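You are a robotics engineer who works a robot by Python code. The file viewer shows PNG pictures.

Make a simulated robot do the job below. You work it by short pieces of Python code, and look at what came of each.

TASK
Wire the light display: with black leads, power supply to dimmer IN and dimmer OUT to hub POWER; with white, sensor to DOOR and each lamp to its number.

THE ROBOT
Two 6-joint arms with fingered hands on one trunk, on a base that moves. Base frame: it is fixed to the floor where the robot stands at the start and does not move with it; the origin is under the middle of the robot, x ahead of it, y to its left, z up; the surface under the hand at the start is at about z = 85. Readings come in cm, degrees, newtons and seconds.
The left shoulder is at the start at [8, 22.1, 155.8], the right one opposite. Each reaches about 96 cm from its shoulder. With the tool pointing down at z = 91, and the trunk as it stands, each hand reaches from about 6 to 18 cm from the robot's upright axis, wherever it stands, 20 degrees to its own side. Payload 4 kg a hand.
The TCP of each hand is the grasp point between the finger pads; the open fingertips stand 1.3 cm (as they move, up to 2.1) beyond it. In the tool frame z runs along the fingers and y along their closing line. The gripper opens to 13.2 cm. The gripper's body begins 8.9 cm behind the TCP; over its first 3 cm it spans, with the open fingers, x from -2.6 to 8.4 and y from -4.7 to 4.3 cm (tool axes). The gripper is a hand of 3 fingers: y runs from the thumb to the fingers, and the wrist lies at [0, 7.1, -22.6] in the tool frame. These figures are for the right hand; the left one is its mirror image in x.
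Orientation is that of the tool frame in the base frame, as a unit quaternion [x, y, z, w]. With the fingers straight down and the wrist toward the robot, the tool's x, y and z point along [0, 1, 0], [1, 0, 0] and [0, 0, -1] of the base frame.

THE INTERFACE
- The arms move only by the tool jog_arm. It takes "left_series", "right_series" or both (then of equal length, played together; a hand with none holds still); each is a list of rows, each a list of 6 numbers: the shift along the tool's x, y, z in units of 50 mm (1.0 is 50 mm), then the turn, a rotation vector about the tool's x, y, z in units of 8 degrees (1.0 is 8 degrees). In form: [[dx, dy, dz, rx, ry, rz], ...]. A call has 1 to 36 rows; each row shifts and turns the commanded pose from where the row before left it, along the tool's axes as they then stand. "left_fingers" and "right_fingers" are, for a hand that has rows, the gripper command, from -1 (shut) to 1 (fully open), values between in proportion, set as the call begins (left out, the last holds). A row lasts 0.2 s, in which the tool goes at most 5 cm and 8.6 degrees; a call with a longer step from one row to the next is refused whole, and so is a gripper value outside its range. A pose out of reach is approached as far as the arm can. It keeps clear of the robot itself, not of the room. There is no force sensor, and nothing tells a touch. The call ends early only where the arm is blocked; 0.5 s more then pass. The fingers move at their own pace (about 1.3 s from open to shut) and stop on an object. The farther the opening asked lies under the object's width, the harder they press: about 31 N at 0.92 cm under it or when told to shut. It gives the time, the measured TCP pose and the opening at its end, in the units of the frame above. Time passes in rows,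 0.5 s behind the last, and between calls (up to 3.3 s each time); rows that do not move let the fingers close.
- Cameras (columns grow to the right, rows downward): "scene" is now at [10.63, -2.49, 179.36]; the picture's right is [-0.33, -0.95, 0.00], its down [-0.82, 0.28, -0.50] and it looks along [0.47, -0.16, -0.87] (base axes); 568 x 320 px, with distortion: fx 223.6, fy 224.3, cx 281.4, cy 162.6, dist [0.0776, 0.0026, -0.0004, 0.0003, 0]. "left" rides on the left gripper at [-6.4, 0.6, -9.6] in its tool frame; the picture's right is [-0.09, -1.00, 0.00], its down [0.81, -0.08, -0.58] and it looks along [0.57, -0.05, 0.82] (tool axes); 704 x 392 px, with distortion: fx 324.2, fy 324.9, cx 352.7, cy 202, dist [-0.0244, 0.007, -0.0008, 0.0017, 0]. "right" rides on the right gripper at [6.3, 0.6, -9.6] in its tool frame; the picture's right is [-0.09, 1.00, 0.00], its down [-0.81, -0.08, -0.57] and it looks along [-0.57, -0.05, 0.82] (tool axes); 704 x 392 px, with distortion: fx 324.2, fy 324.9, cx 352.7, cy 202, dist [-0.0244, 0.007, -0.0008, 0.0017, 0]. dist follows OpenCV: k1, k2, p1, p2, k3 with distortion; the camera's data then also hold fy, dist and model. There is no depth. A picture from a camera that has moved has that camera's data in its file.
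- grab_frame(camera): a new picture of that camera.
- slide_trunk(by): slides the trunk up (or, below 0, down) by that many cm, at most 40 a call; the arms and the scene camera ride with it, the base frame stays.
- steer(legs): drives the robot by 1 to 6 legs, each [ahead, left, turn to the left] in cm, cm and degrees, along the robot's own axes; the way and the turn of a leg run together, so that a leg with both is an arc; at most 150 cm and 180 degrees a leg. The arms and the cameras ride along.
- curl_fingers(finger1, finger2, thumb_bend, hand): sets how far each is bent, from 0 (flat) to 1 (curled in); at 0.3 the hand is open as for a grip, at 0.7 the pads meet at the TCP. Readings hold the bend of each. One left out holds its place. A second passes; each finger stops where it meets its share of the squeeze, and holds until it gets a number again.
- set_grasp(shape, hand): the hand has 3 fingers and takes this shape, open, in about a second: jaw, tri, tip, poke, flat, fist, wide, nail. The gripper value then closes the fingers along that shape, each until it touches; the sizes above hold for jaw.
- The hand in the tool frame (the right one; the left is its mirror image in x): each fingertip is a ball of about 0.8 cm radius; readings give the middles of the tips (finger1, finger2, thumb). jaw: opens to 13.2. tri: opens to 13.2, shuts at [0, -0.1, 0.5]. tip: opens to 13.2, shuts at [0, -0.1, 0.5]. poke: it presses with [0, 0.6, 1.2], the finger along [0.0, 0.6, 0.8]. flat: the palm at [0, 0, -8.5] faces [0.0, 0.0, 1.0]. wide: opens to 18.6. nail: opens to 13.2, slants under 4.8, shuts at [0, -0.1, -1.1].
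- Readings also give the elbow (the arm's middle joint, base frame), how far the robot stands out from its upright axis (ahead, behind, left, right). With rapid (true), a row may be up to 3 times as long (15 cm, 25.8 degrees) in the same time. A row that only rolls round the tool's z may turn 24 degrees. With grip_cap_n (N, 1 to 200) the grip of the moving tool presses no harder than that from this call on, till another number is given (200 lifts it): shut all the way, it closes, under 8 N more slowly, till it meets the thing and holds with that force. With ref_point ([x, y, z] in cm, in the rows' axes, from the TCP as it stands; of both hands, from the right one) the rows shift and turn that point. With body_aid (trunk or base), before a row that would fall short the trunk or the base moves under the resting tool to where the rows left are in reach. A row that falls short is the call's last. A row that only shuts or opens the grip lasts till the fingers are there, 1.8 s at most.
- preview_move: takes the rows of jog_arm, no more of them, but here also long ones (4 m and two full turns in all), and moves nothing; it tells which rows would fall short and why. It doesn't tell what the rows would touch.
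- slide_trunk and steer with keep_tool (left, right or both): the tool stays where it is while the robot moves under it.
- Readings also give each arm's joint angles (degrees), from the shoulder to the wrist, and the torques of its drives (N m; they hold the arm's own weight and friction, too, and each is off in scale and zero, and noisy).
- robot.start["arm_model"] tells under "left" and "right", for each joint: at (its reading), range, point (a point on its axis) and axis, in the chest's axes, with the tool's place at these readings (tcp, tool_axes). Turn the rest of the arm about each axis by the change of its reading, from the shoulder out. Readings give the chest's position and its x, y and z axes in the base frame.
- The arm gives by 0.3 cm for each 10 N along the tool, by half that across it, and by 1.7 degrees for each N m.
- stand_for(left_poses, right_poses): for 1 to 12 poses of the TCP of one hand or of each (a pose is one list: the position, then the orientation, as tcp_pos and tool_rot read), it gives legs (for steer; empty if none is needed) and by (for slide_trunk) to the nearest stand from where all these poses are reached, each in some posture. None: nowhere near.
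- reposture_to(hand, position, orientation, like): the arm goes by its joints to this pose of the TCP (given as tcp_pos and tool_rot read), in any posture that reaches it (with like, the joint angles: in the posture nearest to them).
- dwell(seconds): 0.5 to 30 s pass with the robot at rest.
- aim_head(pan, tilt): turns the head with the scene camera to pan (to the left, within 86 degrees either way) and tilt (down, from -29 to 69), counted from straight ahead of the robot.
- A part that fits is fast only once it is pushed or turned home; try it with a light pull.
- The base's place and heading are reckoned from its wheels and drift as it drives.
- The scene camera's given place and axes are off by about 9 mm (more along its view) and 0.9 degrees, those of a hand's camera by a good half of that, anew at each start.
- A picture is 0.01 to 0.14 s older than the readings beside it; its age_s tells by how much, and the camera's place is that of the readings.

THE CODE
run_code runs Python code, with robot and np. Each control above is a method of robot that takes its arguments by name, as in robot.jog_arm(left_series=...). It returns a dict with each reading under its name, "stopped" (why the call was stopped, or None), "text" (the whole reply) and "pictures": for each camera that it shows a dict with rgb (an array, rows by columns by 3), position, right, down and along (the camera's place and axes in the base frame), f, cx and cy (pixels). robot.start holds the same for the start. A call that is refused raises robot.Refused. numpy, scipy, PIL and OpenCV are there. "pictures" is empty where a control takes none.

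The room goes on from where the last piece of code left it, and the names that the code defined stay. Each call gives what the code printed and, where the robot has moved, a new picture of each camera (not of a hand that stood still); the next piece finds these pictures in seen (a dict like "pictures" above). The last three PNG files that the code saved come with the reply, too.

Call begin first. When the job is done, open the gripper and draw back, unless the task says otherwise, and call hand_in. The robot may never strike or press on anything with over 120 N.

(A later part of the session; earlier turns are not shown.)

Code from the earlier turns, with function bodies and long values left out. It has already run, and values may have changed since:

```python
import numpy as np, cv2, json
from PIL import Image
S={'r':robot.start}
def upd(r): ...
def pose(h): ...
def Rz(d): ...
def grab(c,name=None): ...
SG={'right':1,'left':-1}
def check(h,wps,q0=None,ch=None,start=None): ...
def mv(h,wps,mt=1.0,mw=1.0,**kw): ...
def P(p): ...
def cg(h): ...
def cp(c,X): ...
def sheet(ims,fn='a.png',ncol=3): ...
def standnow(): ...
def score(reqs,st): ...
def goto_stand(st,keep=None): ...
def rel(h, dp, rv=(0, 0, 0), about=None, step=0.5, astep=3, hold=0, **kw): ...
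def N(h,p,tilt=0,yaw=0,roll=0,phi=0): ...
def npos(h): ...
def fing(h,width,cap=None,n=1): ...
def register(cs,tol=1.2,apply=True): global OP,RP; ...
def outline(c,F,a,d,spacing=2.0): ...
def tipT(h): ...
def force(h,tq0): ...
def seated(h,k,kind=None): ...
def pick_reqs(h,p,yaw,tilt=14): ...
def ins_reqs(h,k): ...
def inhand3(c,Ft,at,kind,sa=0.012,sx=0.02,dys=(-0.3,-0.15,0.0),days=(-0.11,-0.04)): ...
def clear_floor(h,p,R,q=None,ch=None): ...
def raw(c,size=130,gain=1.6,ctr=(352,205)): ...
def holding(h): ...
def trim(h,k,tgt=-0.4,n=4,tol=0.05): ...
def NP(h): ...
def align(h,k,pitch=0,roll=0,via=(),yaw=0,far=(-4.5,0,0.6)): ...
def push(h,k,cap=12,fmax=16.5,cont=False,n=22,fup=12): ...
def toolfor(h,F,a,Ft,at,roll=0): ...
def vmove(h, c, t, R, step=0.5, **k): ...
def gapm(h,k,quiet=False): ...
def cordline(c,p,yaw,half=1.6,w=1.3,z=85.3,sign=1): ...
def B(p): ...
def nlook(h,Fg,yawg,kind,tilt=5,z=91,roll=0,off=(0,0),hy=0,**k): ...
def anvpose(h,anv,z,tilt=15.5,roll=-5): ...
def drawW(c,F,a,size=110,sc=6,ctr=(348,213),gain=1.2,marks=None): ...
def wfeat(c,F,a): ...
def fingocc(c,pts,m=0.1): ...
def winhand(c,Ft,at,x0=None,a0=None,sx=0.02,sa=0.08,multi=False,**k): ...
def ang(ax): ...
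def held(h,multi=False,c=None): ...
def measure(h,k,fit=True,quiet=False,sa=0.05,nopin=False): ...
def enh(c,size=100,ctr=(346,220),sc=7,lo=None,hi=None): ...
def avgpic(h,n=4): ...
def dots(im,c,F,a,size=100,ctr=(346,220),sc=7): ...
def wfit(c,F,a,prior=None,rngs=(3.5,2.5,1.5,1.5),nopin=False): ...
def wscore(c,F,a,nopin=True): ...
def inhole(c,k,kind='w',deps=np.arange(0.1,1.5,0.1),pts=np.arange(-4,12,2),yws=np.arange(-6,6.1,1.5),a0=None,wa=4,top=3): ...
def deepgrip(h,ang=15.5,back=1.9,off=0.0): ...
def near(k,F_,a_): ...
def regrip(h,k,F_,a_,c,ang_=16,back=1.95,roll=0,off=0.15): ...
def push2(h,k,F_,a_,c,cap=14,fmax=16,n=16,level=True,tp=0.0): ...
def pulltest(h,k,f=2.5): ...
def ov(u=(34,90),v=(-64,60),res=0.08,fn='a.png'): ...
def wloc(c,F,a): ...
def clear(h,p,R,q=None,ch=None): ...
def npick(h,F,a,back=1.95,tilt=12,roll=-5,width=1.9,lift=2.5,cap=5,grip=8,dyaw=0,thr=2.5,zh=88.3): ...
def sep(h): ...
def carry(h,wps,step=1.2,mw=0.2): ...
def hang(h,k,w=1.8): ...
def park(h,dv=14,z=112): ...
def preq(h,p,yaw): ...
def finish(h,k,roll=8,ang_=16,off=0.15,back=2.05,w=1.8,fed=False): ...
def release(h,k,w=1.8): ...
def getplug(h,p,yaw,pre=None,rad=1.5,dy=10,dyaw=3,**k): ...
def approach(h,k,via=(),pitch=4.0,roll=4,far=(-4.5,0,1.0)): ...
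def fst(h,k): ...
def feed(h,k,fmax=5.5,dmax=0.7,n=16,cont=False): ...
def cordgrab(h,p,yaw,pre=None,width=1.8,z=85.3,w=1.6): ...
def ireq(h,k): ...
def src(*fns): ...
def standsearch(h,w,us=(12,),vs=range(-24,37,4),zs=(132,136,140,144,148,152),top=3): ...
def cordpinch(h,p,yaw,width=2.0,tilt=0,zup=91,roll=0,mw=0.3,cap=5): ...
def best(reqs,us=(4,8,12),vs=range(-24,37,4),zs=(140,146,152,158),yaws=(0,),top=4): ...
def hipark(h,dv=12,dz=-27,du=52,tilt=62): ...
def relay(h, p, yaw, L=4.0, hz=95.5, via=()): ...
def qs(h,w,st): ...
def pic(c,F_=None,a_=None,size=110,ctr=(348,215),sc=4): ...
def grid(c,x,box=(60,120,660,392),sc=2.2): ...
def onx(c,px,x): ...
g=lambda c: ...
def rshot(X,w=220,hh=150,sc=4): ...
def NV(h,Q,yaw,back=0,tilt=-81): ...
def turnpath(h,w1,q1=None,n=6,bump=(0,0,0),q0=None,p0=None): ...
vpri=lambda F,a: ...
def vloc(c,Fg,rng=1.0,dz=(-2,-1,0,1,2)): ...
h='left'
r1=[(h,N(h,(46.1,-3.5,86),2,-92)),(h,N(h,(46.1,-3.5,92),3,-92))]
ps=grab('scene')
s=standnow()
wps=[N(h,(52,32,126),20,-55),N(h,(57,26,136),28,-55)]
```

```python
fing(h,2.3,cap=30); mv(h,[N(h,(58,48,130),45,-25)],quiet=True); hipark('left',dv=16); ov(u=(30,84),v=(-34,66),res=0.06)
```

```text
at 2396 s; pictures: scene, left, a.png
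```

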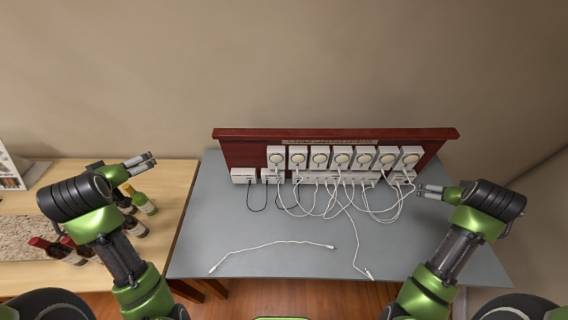

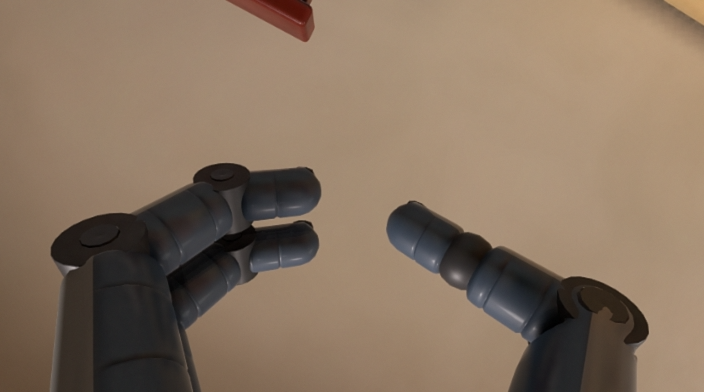

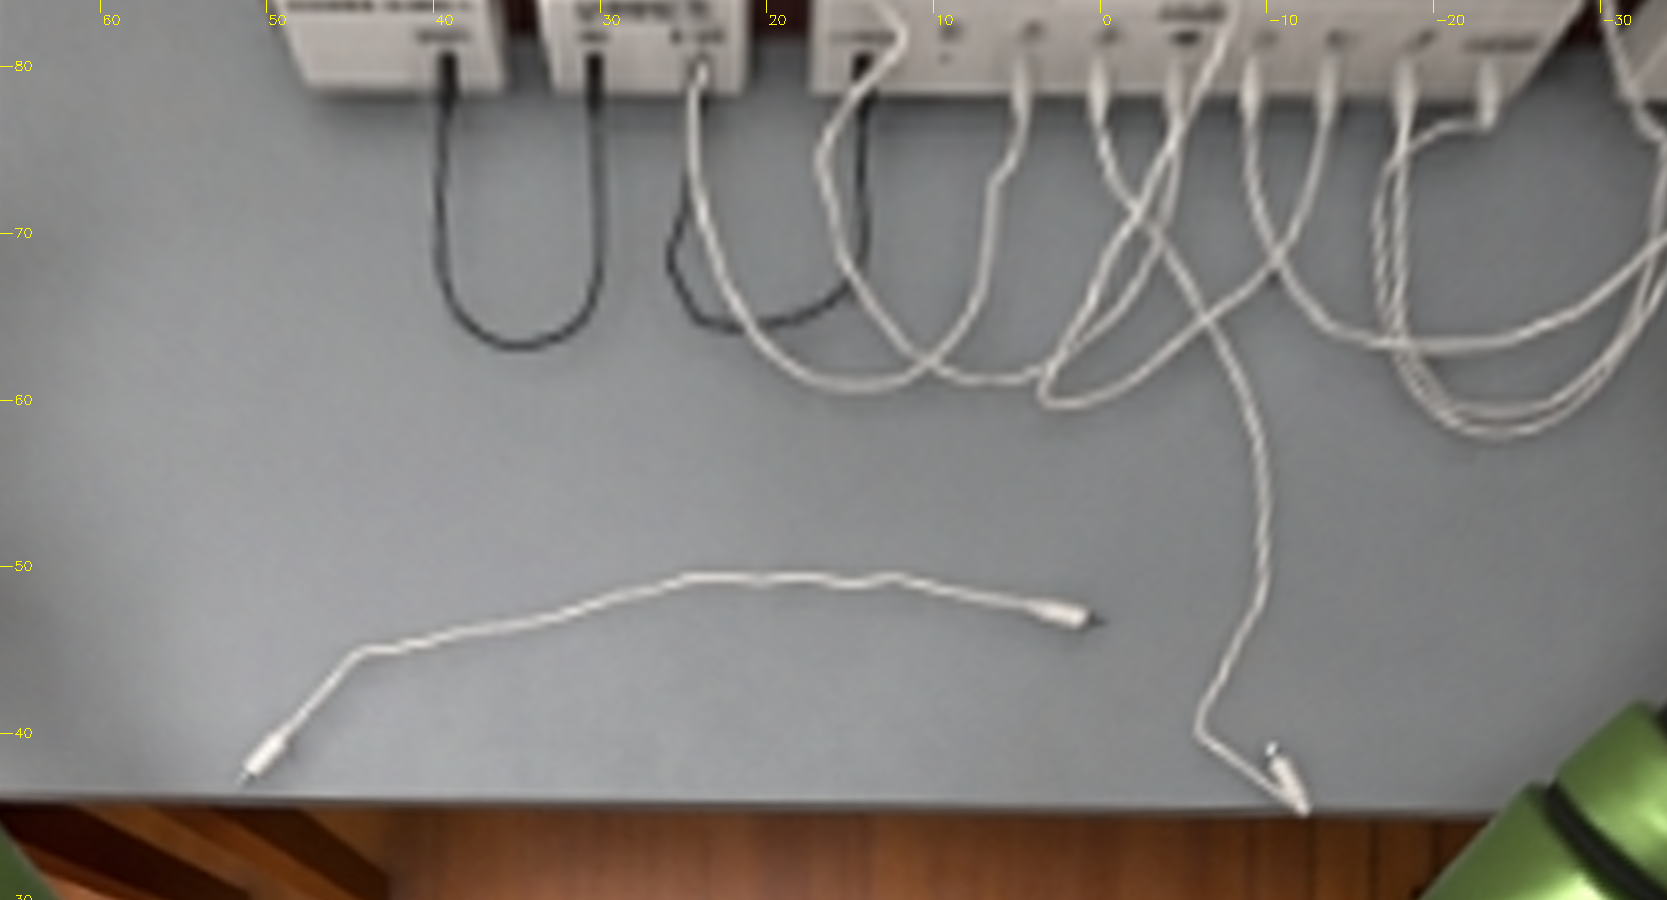

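```python
r1=[(h,N(h,(38.9,-7.6,86),2,-115)),(h,N(h,(38.9,-7.6,92),3,-115)),(h,N(h,(47,-25,97),5,-100)),(h,N(h,(43,-17,87),3,-105))]
print(best(r1,us=(0,5,11),vs=(2,8,14,20),zs=(140,146,152)))
print(best(preq('right',(42,-23),-42)+ireq('right','L3'),us=(5,11),vs=(8,14,20,26),zs=(146,152,157)))
print(best(preq('left',(42,-23),-48)+ireq('left','L3'),us=(5,11),vs=(-26,-22,-18),zs=(146,152,157)))
```

```text
[(38, (11, 8, 152, 0)), (36, (11, 8, 146, 0)), (36, (11, 2, 152, 0)), (33, (11, 14, 140, 0))]
[(31, (11, 26, 157, 0)), (26, (11, 20, 157, 0)), (26, (5, 26, 157, 0)), (25, (11, 26, 152, 0))]
[(23, (11, -26, 157, 0)), (21, (5, -26, 152, 0)), (20, (11, -22, 157, 0)), (19, (5, -22, 152, 0))]
at 2396 s; pictures: none, as the robot has not moved
```

```python
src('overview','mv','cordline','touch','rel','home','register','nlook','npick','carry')
ov(u=(30,90),v=(-64,60),res=0.08)
```

```text
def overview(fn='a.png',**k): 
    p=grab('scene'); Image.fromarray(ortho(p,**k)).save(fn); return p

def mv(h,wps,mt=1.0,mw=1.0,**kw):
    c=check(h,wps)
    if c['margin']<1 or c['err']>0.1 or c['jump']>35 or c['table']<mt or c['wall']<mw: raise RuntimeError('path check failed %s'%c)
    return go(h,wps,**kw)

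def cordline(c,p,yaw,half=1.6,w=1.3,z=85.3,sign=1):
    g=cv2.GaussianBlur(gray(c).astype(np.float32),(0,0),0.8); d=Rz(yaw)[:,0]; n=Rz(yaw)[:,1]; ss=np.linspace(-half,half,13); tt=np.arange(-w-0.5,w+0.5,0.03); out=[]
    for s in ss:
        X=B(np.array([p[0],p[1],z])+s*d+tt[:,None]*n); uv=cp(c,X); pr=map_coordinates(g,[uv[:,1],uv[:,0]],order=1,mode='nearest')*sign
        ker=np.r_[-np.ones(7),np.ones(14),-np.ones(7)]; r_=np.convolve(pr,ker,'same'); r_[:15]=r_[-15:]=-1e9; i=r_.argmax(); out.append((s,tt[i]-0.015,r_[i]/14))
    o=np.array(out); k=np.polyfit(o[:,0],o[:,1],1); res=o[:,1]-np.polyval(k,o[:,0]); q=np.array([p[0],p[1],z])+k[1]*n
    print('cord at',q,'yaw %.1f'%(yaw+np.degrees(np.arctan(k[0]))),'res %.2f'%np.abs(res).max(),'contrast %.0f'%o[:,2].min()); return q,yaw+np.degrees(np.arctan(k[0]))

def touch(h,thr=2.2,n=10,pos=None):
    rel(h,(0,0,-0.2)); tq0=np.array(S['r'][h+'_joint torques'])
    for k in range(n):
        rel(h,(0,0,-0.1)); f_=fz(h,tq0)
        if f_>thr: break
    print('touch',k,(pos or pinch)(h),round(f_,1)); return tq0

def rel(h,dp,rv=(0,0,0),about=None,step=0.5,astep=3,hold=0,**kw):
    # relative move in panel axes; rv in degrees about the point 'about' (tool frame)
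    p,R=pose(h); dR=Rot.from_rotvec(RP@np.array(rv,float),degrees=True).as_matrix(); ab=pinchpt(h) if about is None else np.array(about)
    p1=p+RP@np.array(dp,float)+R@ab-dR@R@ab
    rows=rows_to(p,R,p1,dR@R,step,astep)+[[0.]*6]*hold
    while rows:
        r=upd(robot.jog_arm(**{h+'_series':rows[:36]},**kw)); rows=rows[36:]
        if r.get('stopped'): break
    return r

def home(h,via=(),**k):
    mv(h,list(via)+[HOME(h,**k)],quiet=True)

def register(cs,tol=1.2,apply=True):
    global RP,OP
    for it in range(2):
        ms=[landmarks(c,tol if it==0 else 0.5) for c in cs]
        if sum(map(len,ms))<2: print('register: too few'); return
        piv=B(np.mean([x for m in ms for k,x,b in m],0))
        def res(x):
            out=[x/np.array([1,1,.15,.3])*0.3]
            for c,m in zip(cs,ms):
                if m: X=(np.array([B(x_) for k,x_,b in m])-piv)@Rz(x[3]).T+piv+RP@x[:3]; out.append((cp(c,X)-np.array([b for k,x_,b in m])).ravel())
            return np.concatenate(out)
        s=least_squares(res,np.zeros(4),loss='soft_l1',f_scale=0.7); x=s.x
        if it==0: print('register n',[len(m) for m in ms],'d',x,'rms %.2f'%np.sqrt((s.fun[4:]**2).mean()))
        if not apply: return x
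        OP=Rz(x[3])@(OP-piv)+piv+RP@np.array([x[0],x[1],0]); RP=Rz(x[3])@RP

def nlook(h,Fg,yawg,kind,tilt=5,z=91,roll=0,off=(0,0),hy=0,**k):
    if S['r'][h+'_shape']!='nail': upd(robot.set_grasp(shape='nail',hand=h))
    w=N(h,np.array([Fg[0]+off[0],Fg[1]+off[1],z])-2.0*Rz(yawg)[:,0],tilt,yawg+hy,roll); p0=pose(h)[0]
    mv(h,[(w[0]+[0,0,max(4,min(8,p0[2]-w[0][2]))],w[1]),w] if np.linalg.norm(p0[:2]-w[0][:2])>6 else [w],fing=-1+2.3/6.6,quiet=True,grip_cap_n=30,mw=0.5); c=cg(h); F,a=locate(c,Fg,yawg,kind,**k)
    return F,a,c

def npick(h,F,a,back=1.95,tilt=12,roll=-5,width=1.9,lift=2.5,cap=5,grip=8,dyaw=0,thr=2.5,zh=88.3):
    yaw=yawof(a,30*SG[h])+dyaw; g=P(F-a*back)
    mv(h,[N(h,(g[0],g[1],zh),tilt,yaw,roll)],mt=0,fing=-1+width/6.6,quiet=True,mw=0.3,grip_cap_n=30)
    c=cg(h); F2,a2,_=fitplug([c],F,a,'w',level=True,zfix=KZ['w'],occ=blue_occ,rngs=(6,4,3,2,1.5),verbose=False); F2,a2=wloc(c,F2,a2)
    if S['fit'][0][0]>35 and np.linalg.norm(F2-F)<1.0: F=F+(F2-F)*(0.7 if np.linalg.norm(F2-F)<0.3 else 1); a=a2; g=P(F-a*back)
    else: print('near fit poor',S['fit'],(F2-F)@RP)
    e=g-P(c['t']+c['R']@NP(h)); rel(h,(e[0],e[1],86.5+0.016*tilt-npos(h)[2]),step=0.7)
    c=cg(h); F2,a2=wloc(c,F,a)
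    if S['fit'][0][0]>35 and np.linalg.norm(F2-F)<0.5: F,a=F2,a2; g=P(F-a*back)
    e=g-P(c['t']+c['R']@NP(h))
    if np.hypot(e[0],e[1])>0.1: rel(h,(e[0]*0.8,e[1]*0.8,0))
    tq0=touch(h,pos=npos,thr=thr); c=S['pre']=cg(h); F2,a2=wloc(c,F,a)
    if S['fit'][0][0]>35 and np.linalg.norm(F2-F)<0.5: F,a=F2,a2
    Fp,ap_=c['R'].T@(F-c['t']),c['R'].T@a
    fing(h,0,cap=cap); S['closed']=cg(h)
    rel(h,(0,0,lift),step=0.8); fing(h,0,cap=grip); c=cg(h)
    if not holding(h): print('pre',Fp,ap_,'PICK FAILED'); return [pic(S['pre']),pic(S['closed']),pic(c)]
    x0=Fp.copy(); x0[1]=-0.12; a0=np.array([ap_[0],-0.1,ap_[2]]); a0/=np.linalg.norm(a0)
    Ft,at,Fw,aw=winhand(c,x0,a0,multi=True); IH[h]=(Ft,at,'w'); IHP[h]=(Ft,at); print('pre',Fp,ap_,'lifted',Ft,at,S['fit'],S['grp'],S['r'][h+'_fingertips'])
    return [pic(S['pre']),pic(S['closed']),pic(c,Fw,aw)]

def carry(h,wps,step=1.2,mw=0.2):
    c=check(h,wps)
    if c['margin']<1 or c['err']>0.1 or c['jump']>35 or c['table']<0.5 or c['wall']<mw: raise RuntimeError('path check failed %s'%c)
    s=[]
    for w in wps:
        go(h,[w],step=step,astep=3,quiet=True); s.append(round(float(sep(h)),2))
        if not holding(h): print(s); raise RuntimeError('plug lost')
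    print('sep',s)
at 2396 s; pictures: a.png
```

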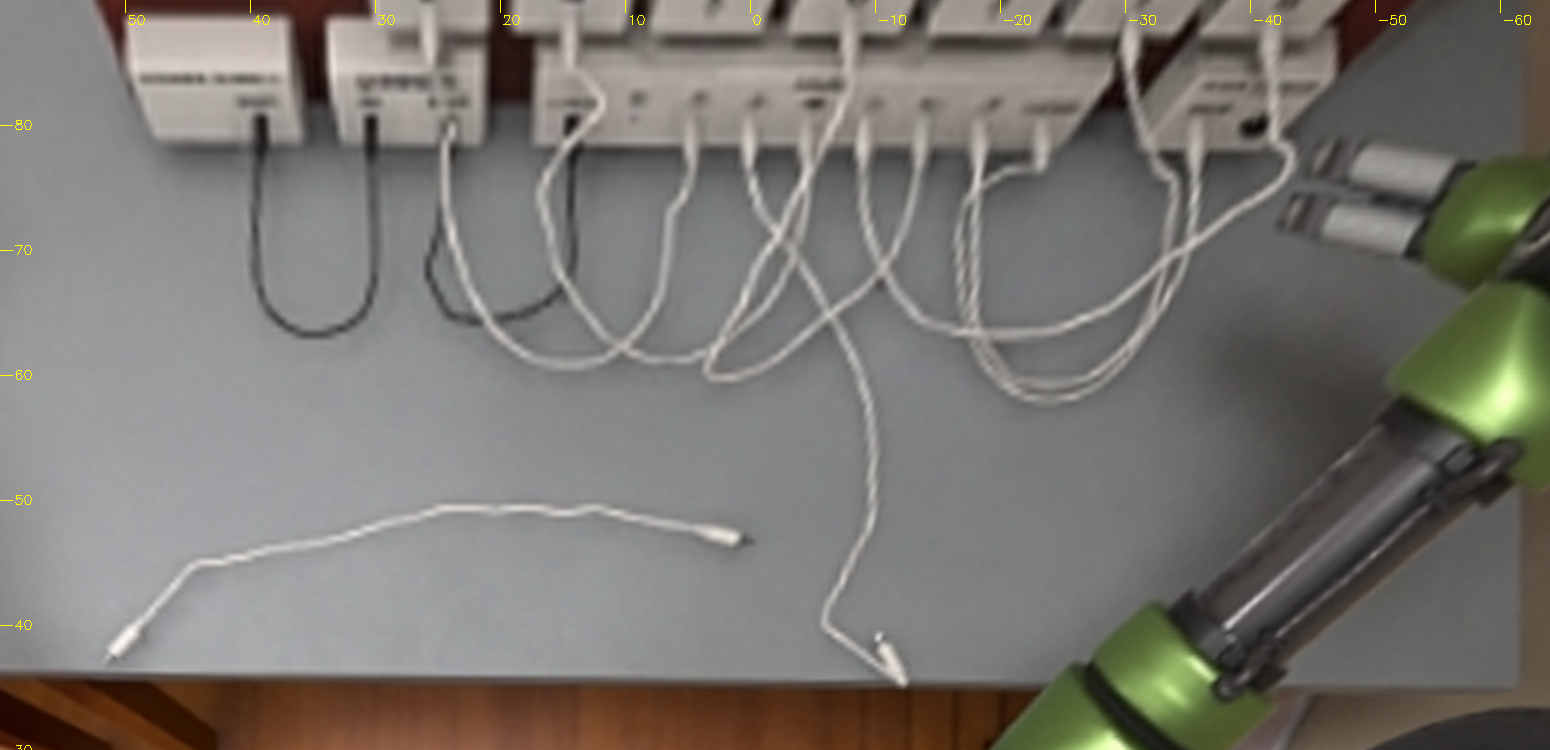

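```python
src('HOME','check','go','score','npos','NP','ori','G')
for h_ in ('left','right'): print(h_,P(pose(h_)[0]),S['r'][h_+'_width'])
print(standnow(),SG)
h='left'
for st in [(11,8,150,0),(11,4,150,0),(11,0,150,0),(8,4,150,0),(11,8,146,0)]:
    reqs=[(h,N(h,(38.9,-7.6,86),2,-120)),(h,N(h,(38.9,-7.6,97),2,-120)),(h,N(h,(47,-25,98),2,-100)),(h,N(h,(42.9,-16.8,87),2,-90))]
    print(st,score(reqs,st))
```

```text
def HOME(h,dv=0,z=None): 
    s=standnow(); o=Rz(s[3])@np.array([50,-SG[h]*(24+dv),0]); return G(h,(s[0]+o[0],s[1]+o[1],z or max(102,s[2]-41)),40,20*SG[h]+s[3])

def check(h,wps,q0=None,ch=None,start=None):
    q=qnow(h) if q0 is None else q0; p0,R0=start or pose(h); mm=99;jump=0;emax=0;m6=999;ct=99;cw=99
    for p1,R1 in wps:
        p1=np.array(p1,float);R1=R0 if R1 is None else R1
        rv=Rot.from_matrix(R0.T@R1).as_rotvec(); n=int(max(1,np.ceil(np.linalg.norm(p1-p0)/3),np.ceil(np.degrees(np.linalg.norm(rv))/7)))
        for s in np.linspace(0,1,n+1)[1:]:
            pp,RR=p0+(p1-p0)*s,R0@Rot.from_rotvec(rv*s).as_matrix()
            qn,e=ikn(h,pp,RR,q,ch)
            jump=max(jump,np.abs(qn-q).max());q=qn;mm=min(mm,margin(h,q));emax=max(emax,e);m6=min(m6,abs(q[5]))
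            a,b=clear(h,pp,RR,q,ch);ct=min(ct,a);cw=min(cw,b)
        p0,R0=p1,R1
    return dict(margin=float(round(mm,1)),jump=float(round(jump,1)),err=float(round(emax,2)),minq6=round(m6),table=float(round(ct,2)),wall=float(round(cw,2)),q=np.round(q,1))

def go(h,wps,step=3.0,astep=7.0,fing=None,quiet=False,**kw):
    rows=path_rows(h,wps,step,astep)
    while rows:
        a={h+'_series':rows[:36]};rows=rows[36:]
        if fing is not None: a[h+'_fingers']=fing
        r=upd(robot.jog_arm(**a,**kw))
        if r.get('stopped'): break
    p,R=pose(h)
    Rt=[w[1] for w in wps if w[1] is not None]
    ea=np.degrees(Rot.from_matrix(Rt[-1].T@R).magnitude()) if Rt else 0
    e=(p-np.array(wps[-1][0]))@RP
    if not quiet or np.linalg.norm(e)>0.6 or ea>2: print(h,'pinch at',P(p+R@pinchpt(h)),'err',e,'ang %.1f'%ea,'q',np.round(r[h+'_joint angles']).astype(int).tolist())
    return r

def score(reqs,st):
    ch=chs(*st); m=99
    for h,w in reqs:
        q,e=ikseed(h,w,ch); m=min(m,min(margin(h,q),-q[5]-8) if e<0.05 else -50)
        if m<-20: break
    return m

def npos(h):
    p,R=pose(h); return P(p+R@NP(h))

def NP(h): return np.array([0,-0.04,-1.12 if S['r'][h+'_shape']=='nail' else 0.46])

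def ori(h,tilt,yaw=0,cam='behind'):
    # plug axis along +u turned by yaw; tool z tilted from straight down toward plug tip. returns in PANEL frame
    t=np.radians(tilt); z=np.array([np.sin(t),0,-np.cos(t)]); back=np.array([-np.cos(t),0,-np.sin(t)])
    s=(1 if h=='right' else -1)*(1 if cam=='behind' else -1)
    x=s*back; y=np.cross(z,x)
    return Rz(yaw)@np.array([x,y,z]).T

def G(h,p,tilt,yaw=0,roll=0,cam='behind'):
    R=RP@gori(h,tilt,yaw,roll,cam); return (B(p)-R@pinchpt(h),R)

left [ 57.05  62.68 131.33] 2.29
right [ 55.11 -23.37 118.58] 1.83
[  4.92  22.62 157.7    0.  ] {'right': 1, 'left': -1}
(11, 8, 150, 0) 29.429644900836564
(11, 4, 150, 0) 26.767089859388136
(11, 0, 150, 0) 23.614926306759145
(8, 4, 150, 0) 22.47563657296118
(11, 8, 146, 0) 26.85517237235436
at 2396 s; pictures: none, as the robot has not moved
```

```python
goto_stand((11,8,150,0)); register([cg('right')],tol=1.5)
h='left'
print(S['r']['left_shape'])
wps=[N(h,(56,25,112),25,-40),N(h,(46,0,103),8,-90),N(h,(38.9,-7.6,93),3,-120)]
print(check(h,wps))
```

```text
stand [ 11.18   7.87 149.98   0.22] [53.2, 29.0, 48.2, 54.5]
register n [17] d [ 0.07  0.17 -0.02  0.03] rms 1.51
nail
{'margin': 3.9, 'jump': 5.3, 'err': 0.0, 'minq6': 66, 'table': 7.15, 'wall': 17.93, 'q': array([ -66. ,   -3.1,    0. ,  102.7,  -22. ,  -66. , -140.1])}
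at 2400 s; pictures: scene, right, left
```

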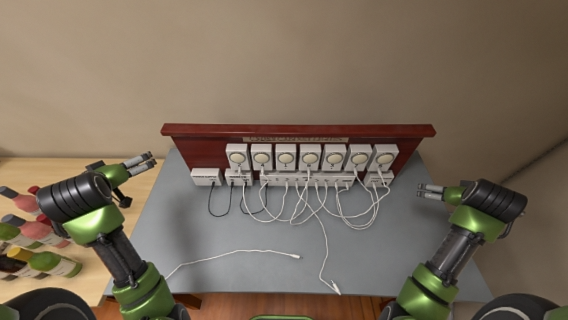

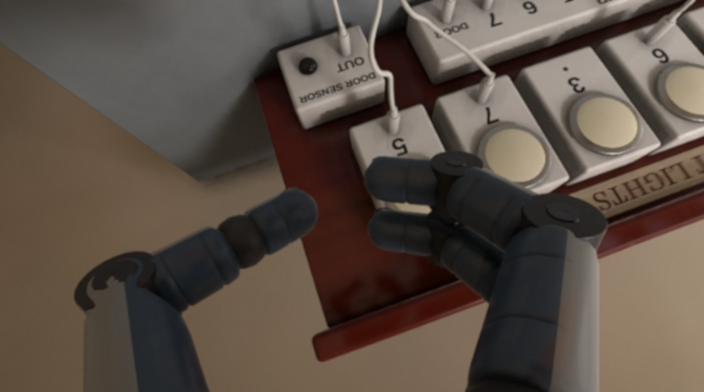

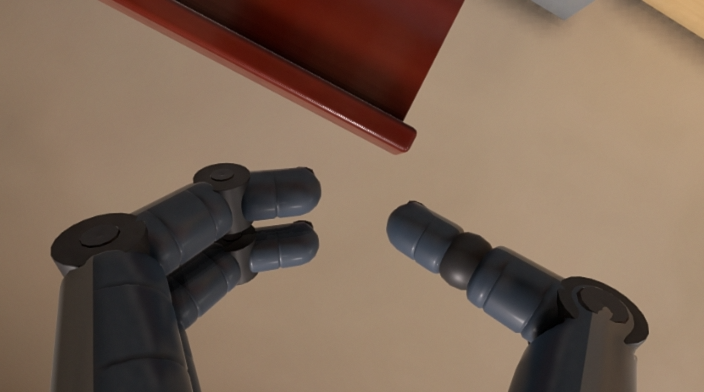

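```python
mv(h,wps,fing=-1+2.3/6.6,grip_cap_n=30)
c=cg(h); q,yw=cordline(c,(38.6,-8.0),-122,z=85.3,w=1.0,half=1.2)
im=c['rgb'].copy()
for s in np.linspace(-2,2,9):
    uv=cp(c,B(q+s*Rz(yw)[:,0])[None])[0]; cv2.circle(im,tuple(np.round(uv).astype(int)),1,(255,0,0),-1)
Image.fromarray(cv2.resize(im,None,fx=2,fy=2)).save('a.png')
```

```text
left pinch at [39.23 -7.17 91.22] err [ 0.07 -0.01 -0.18] ang 0.2 q [-66, -4, 0, 103, -22, -66, -140]
cord at [38.84 -8.15 85.3 ] yaw -126.2 res 0.02 contrast 49
at 2407 s; pictures: scene, left, a.png
```

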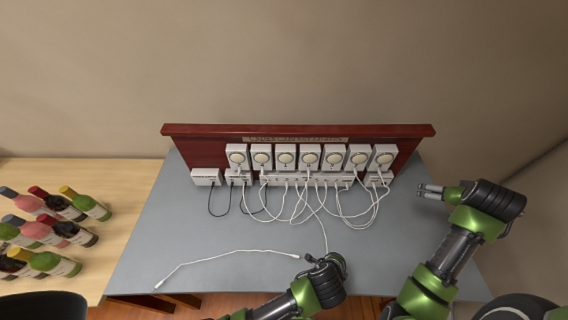

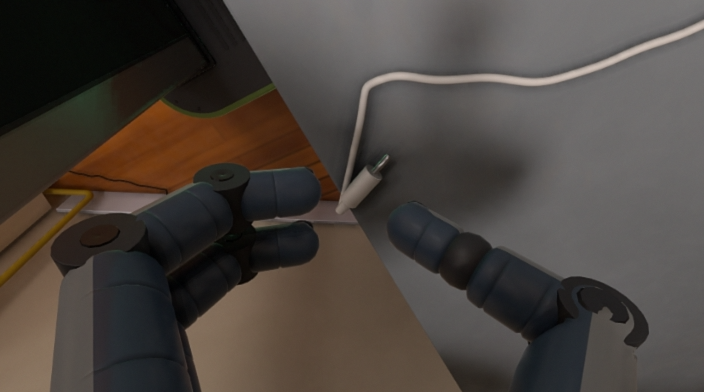

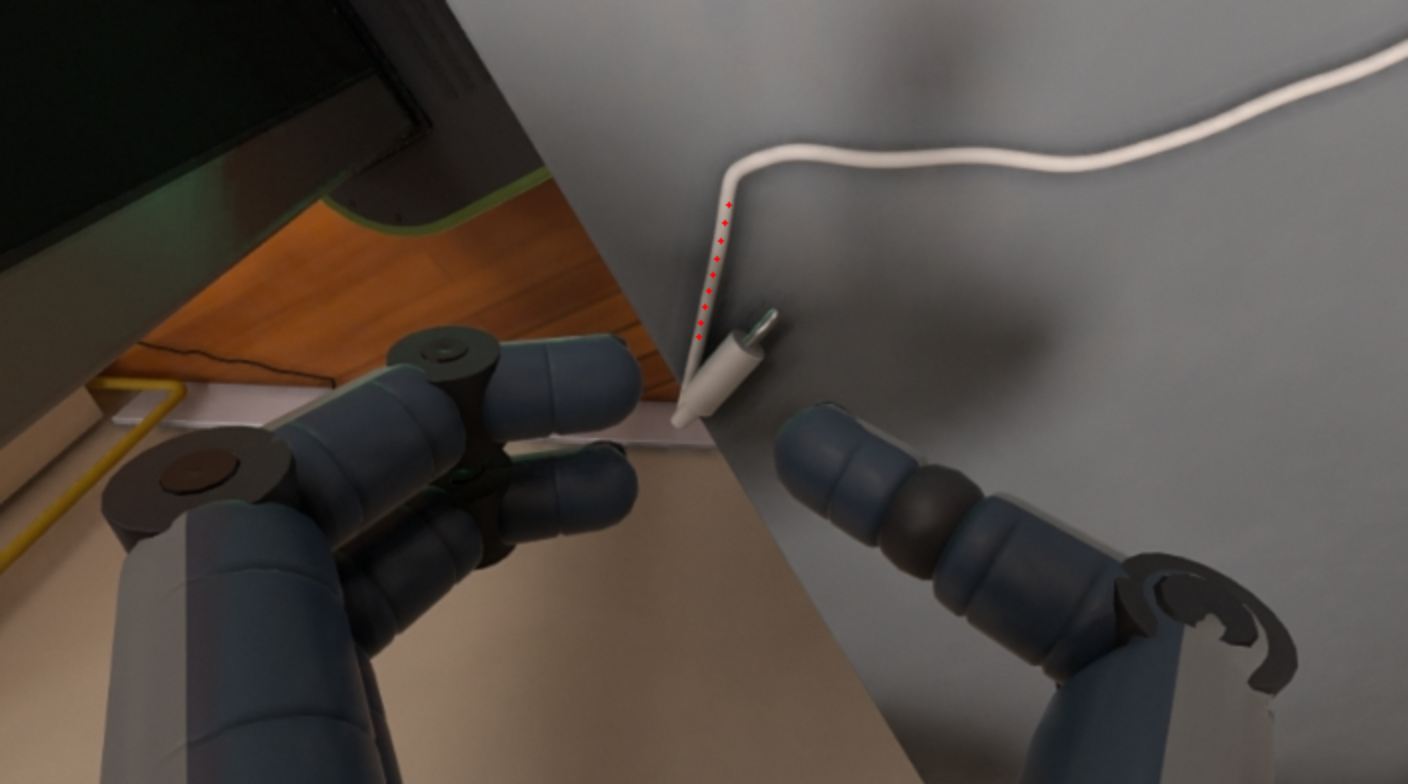

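```python
q2=q-0.75*Rz(yw)[:,0]; print(q2)
cordpinch(h,q2,yw,width=1.5,tilt=2,zup=90); fing(h,0,cap=10); print(sep(h),S['r']['left_width'])
Image.fromarray(np.hstack([S['pre']['rgb'],cg(h)['rgb']])).save('a.png')
```

```text
[39.29 -7.55 85.3 ]
touch 4 [39.25 -7.72 85.99] 2.6
0.0 [[-1.2, 0.39, -0.99], [1.2, 0.38, -1.01], [-0.03, -0.63, -1.09]]
0.995 0.0
at 2414 s; pictures: scene, left, a.png
```

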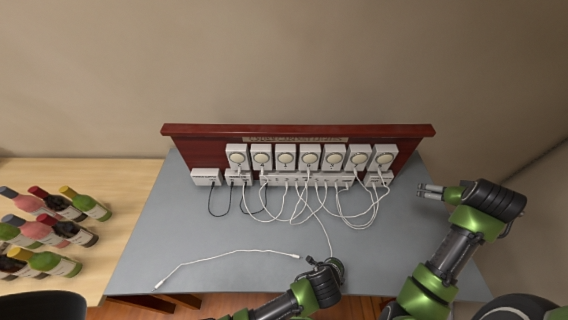

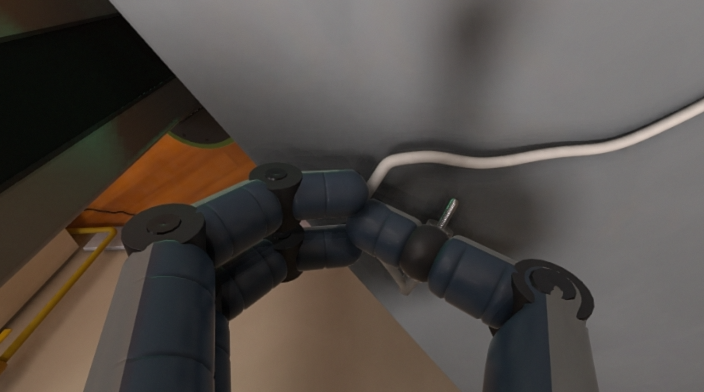

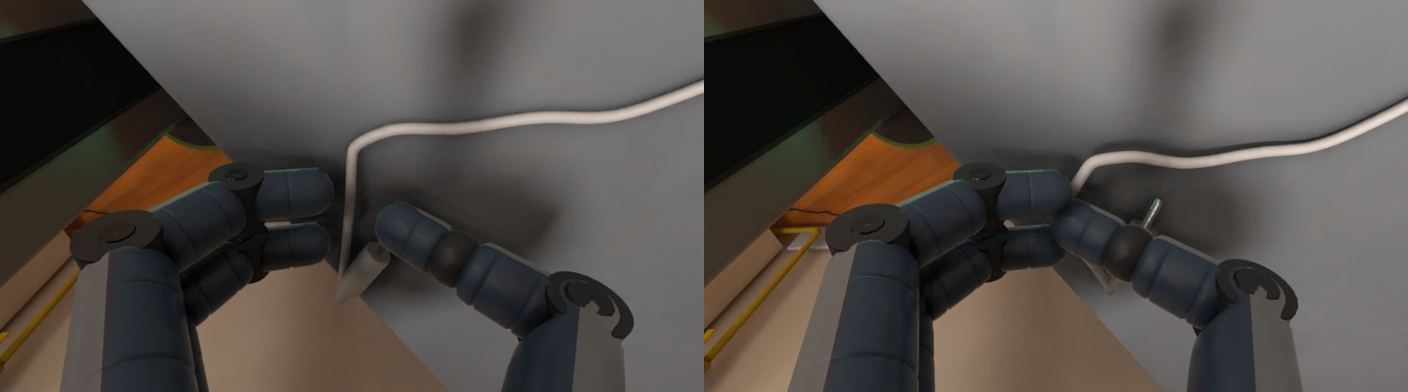

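```python
rel(h,(1.5,-1.5,4.0),step=0.8); print(sep(h),npos(h))
```

```text
0.995 [40.74 -9.18 91.65]
at 2416 s; pictures: scene, left
```

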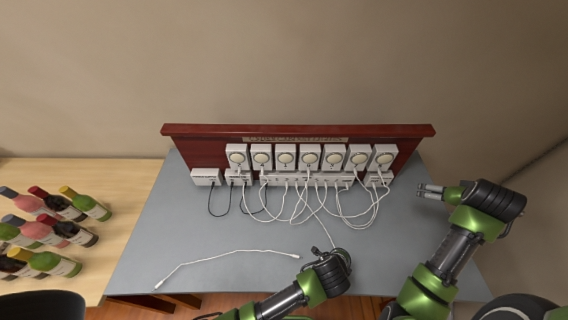

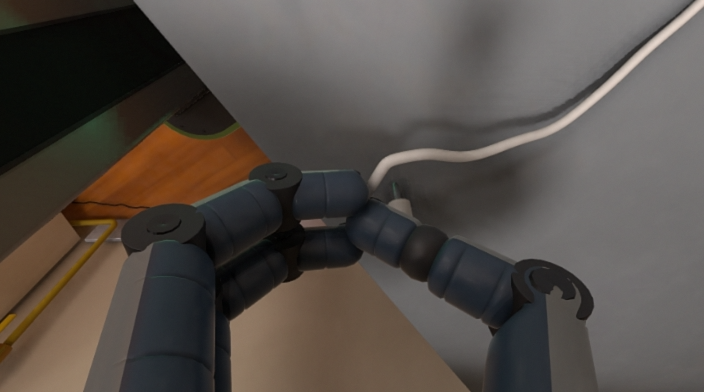

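```python
mv(h,[N(h,(42,-12,96.5),2,-115),N(h,(46,-19,97),2,-95)],step=1.2,astep=3)
upd(robot.dwell(seconds=2)); print(sep(h),npos(h))
p=grab('scene'); Image.fromarray(cv2.resize(p['rgb'][190:310,280:440],None,fx=6,fy=6,interpolation=cv2.INTER_CUBIC)).save('a.png')
```

```text
left pinch at [ 45.99 -18.34  95.09] err [-0.06  0.12 -0.32] ang 0.4 q [-67, 21, 0, 79, -34, -79, -117]
0.995 [ 45.96 -19.02  96.83]
at 2421 s; pictures: scene, left, a.png
```

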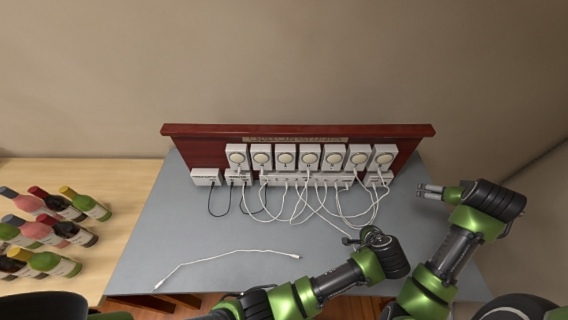

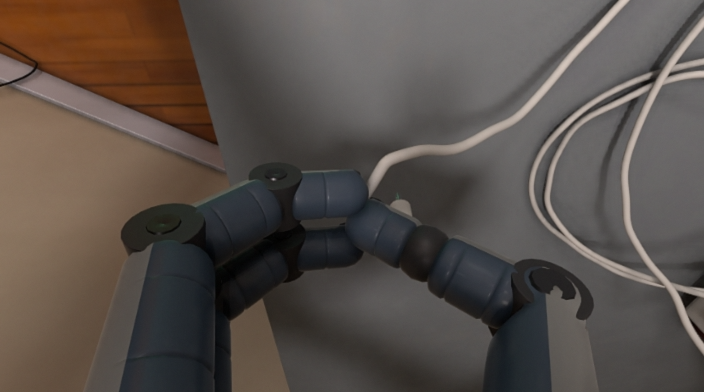

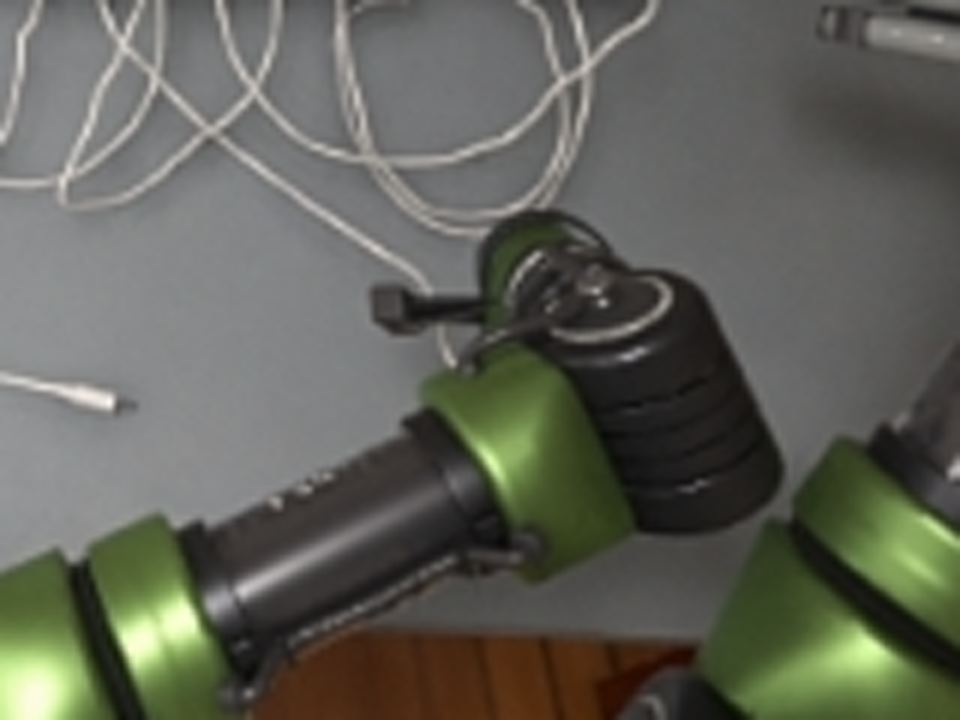

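```python
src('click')
c=cg(h)
def rayP(c,px,z):
    from scipy.optimize import least_squares as ls
    s=ls(lambda x: cp(c,B(np.array([x[0],x[1],z]))[None])[0]-np.array(px),npos(h)[:2]); return np.r_[s.x,z]
for z in (85.1,87,88,89,90,91):
    X=rayP(c,(401,205),z); w=np.linalg.norm(cp(c,B(X+[0.5,0,0])[None])[0]-cp(c,B(X-[0.5,0,0])[None])[0]); print(z,X,rayP(c,(398,193),z-1.3),'px/cm %.1f'%w)
Image.fromarray(cv2.resize(c['rgb'][150:260,340:470],None,fx=7,fy=7,interpolation=cv2.INTER_CUBIC)).save('a.png')
```

```text
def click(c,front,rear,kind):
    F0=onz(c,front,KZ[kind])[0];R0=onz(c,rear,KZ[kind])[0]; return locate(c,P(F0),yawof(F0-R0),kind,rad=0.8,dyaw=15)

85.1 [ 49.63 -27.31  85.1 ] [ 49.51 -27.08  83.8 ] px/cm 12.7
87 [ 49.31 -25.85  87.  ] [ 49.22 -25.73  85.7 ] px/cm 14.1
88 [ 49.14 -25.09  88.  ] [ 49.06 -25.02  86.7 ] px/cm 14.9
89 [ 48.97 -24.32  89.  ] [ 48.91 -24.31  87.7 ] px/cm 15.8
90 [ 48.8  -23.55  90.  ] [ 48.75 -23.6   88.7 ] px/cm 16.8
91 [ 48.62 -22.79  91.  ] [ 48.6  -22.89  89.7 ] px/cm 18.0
at 2421 s; pictures: a.png
```

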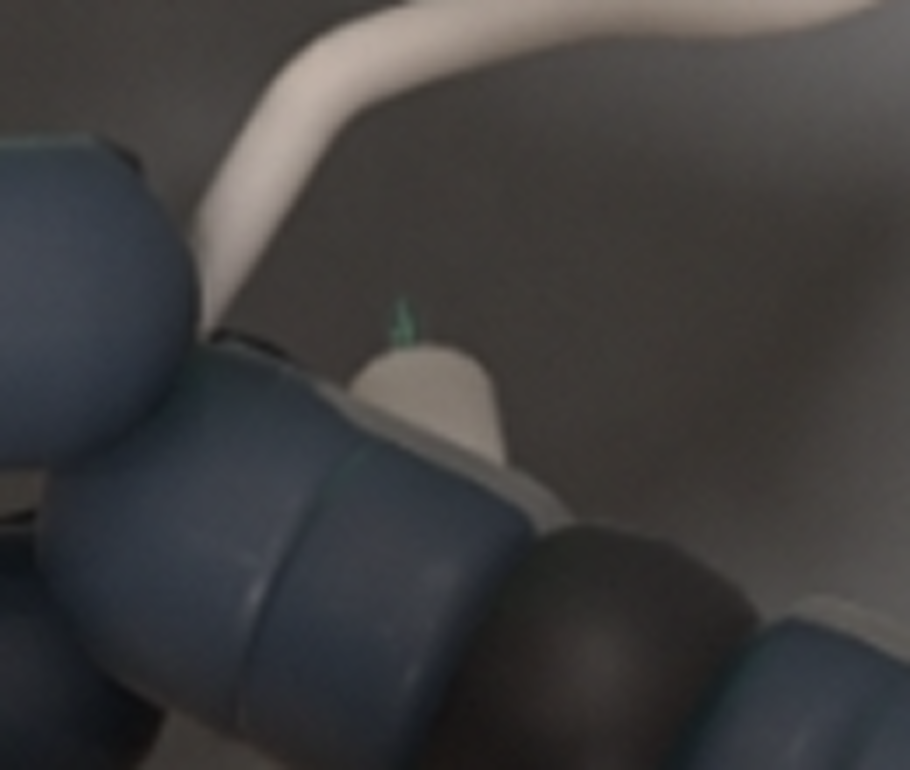

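```python
mv(h,[N(h,(46.8,-21,94.5),2,-95)],step=0.8,astep=3,quiet=True); upd(robot.dwell(seconds=1.5))
ims=[cg(h)['rgb']]
d=Rz(-45)[:,0]; p0=np.array([46.8,-21,92.4])
mv(h,[N(h,p0+[0,0,0.3],2,-95)],step=0.6,quiet=True); ims.append(cg(h)['rgb'])
for th in (25,50,70):
    t=np.radians(th); mv(h,[N(h,p0-d*5.2*np.sin(t)+[0,0,-5.2*(1-np.cos(t))-0.3],2,-95)],step=0.6,quiet=True); ims.append(cg(h)['rgb'])
print(npos(h))
sheet([cv2.resize(i[100:330,280:510],(440,440)) for i in ims],'a.png',3)
```

```text
[ 43.25 -17.58  88.56]
at 2430 s; pictures: scene, left, a.png
```

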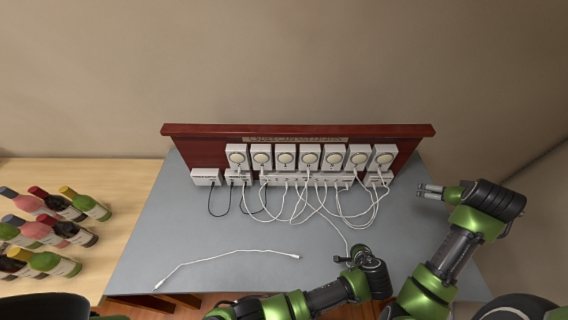

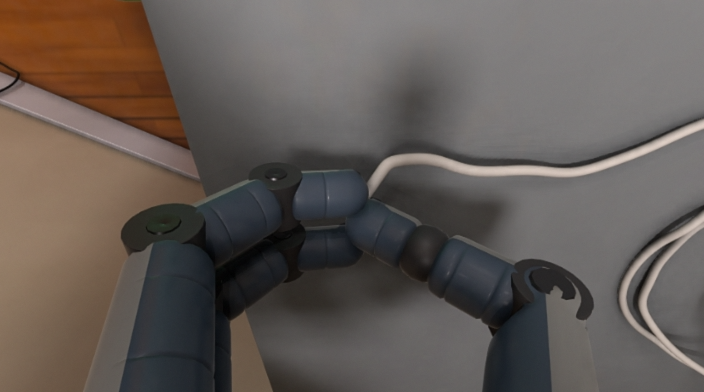

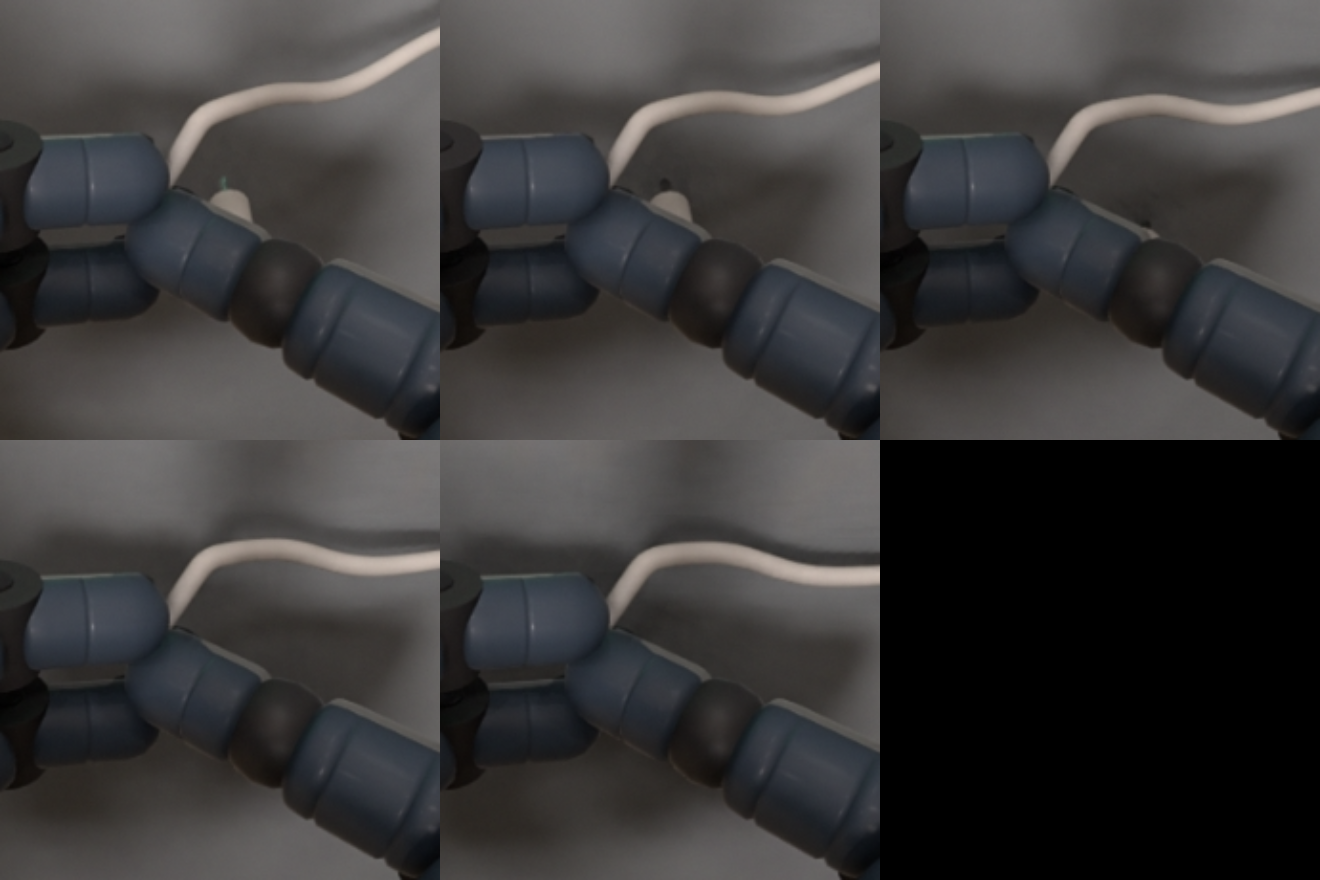

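```python
rel(h,(-0.1,0.1,86.7-npos(h)[2]),step=0.5); fing(h,0,cap=4); fing(h,1.4,n=3); ims=[cg(h)['rgb']]; rel(h,(0,0,6),step=0.8); upd(robot.dwell(seconds=1.5)); c=cg(h); ims.append(c['rgb'])
Image.fromarray(np.hstack(ims)).save('a.png')
```

```text
at 2437 s; pictures: scene, left, a.png
```

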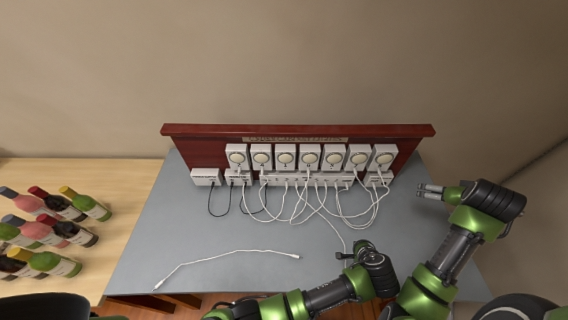

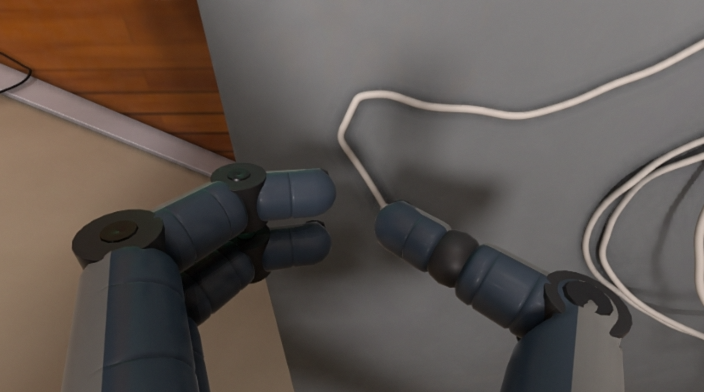

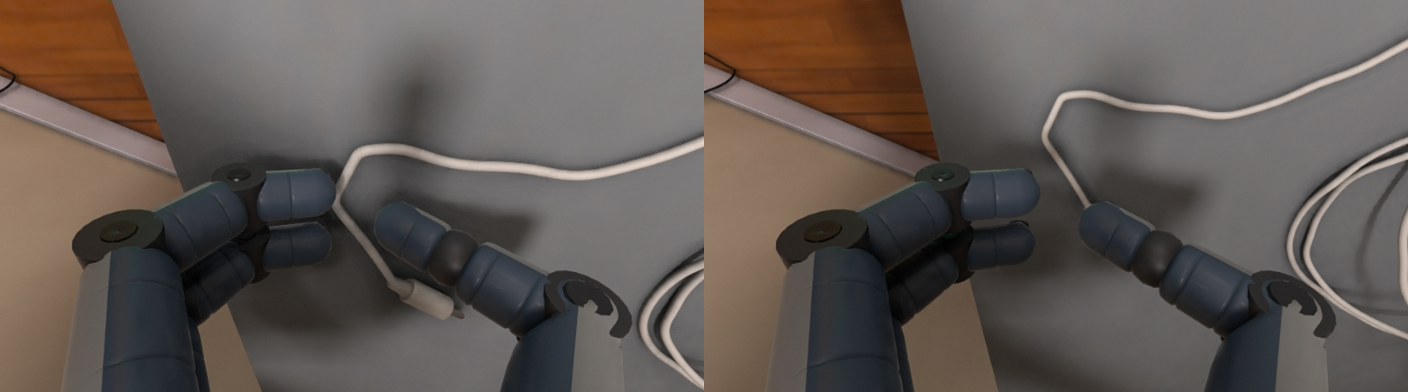

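```python
mv(h,[N(h,(45,-10,103),8,-90),N(h,(56,25,112),25,-40)],quiet=True); hipark('left',dv=12)
ov(u=(30,90),v=(-50,60),res=0.075)
```

```text
at 2443 s; pictures: scene, left, a.png
```

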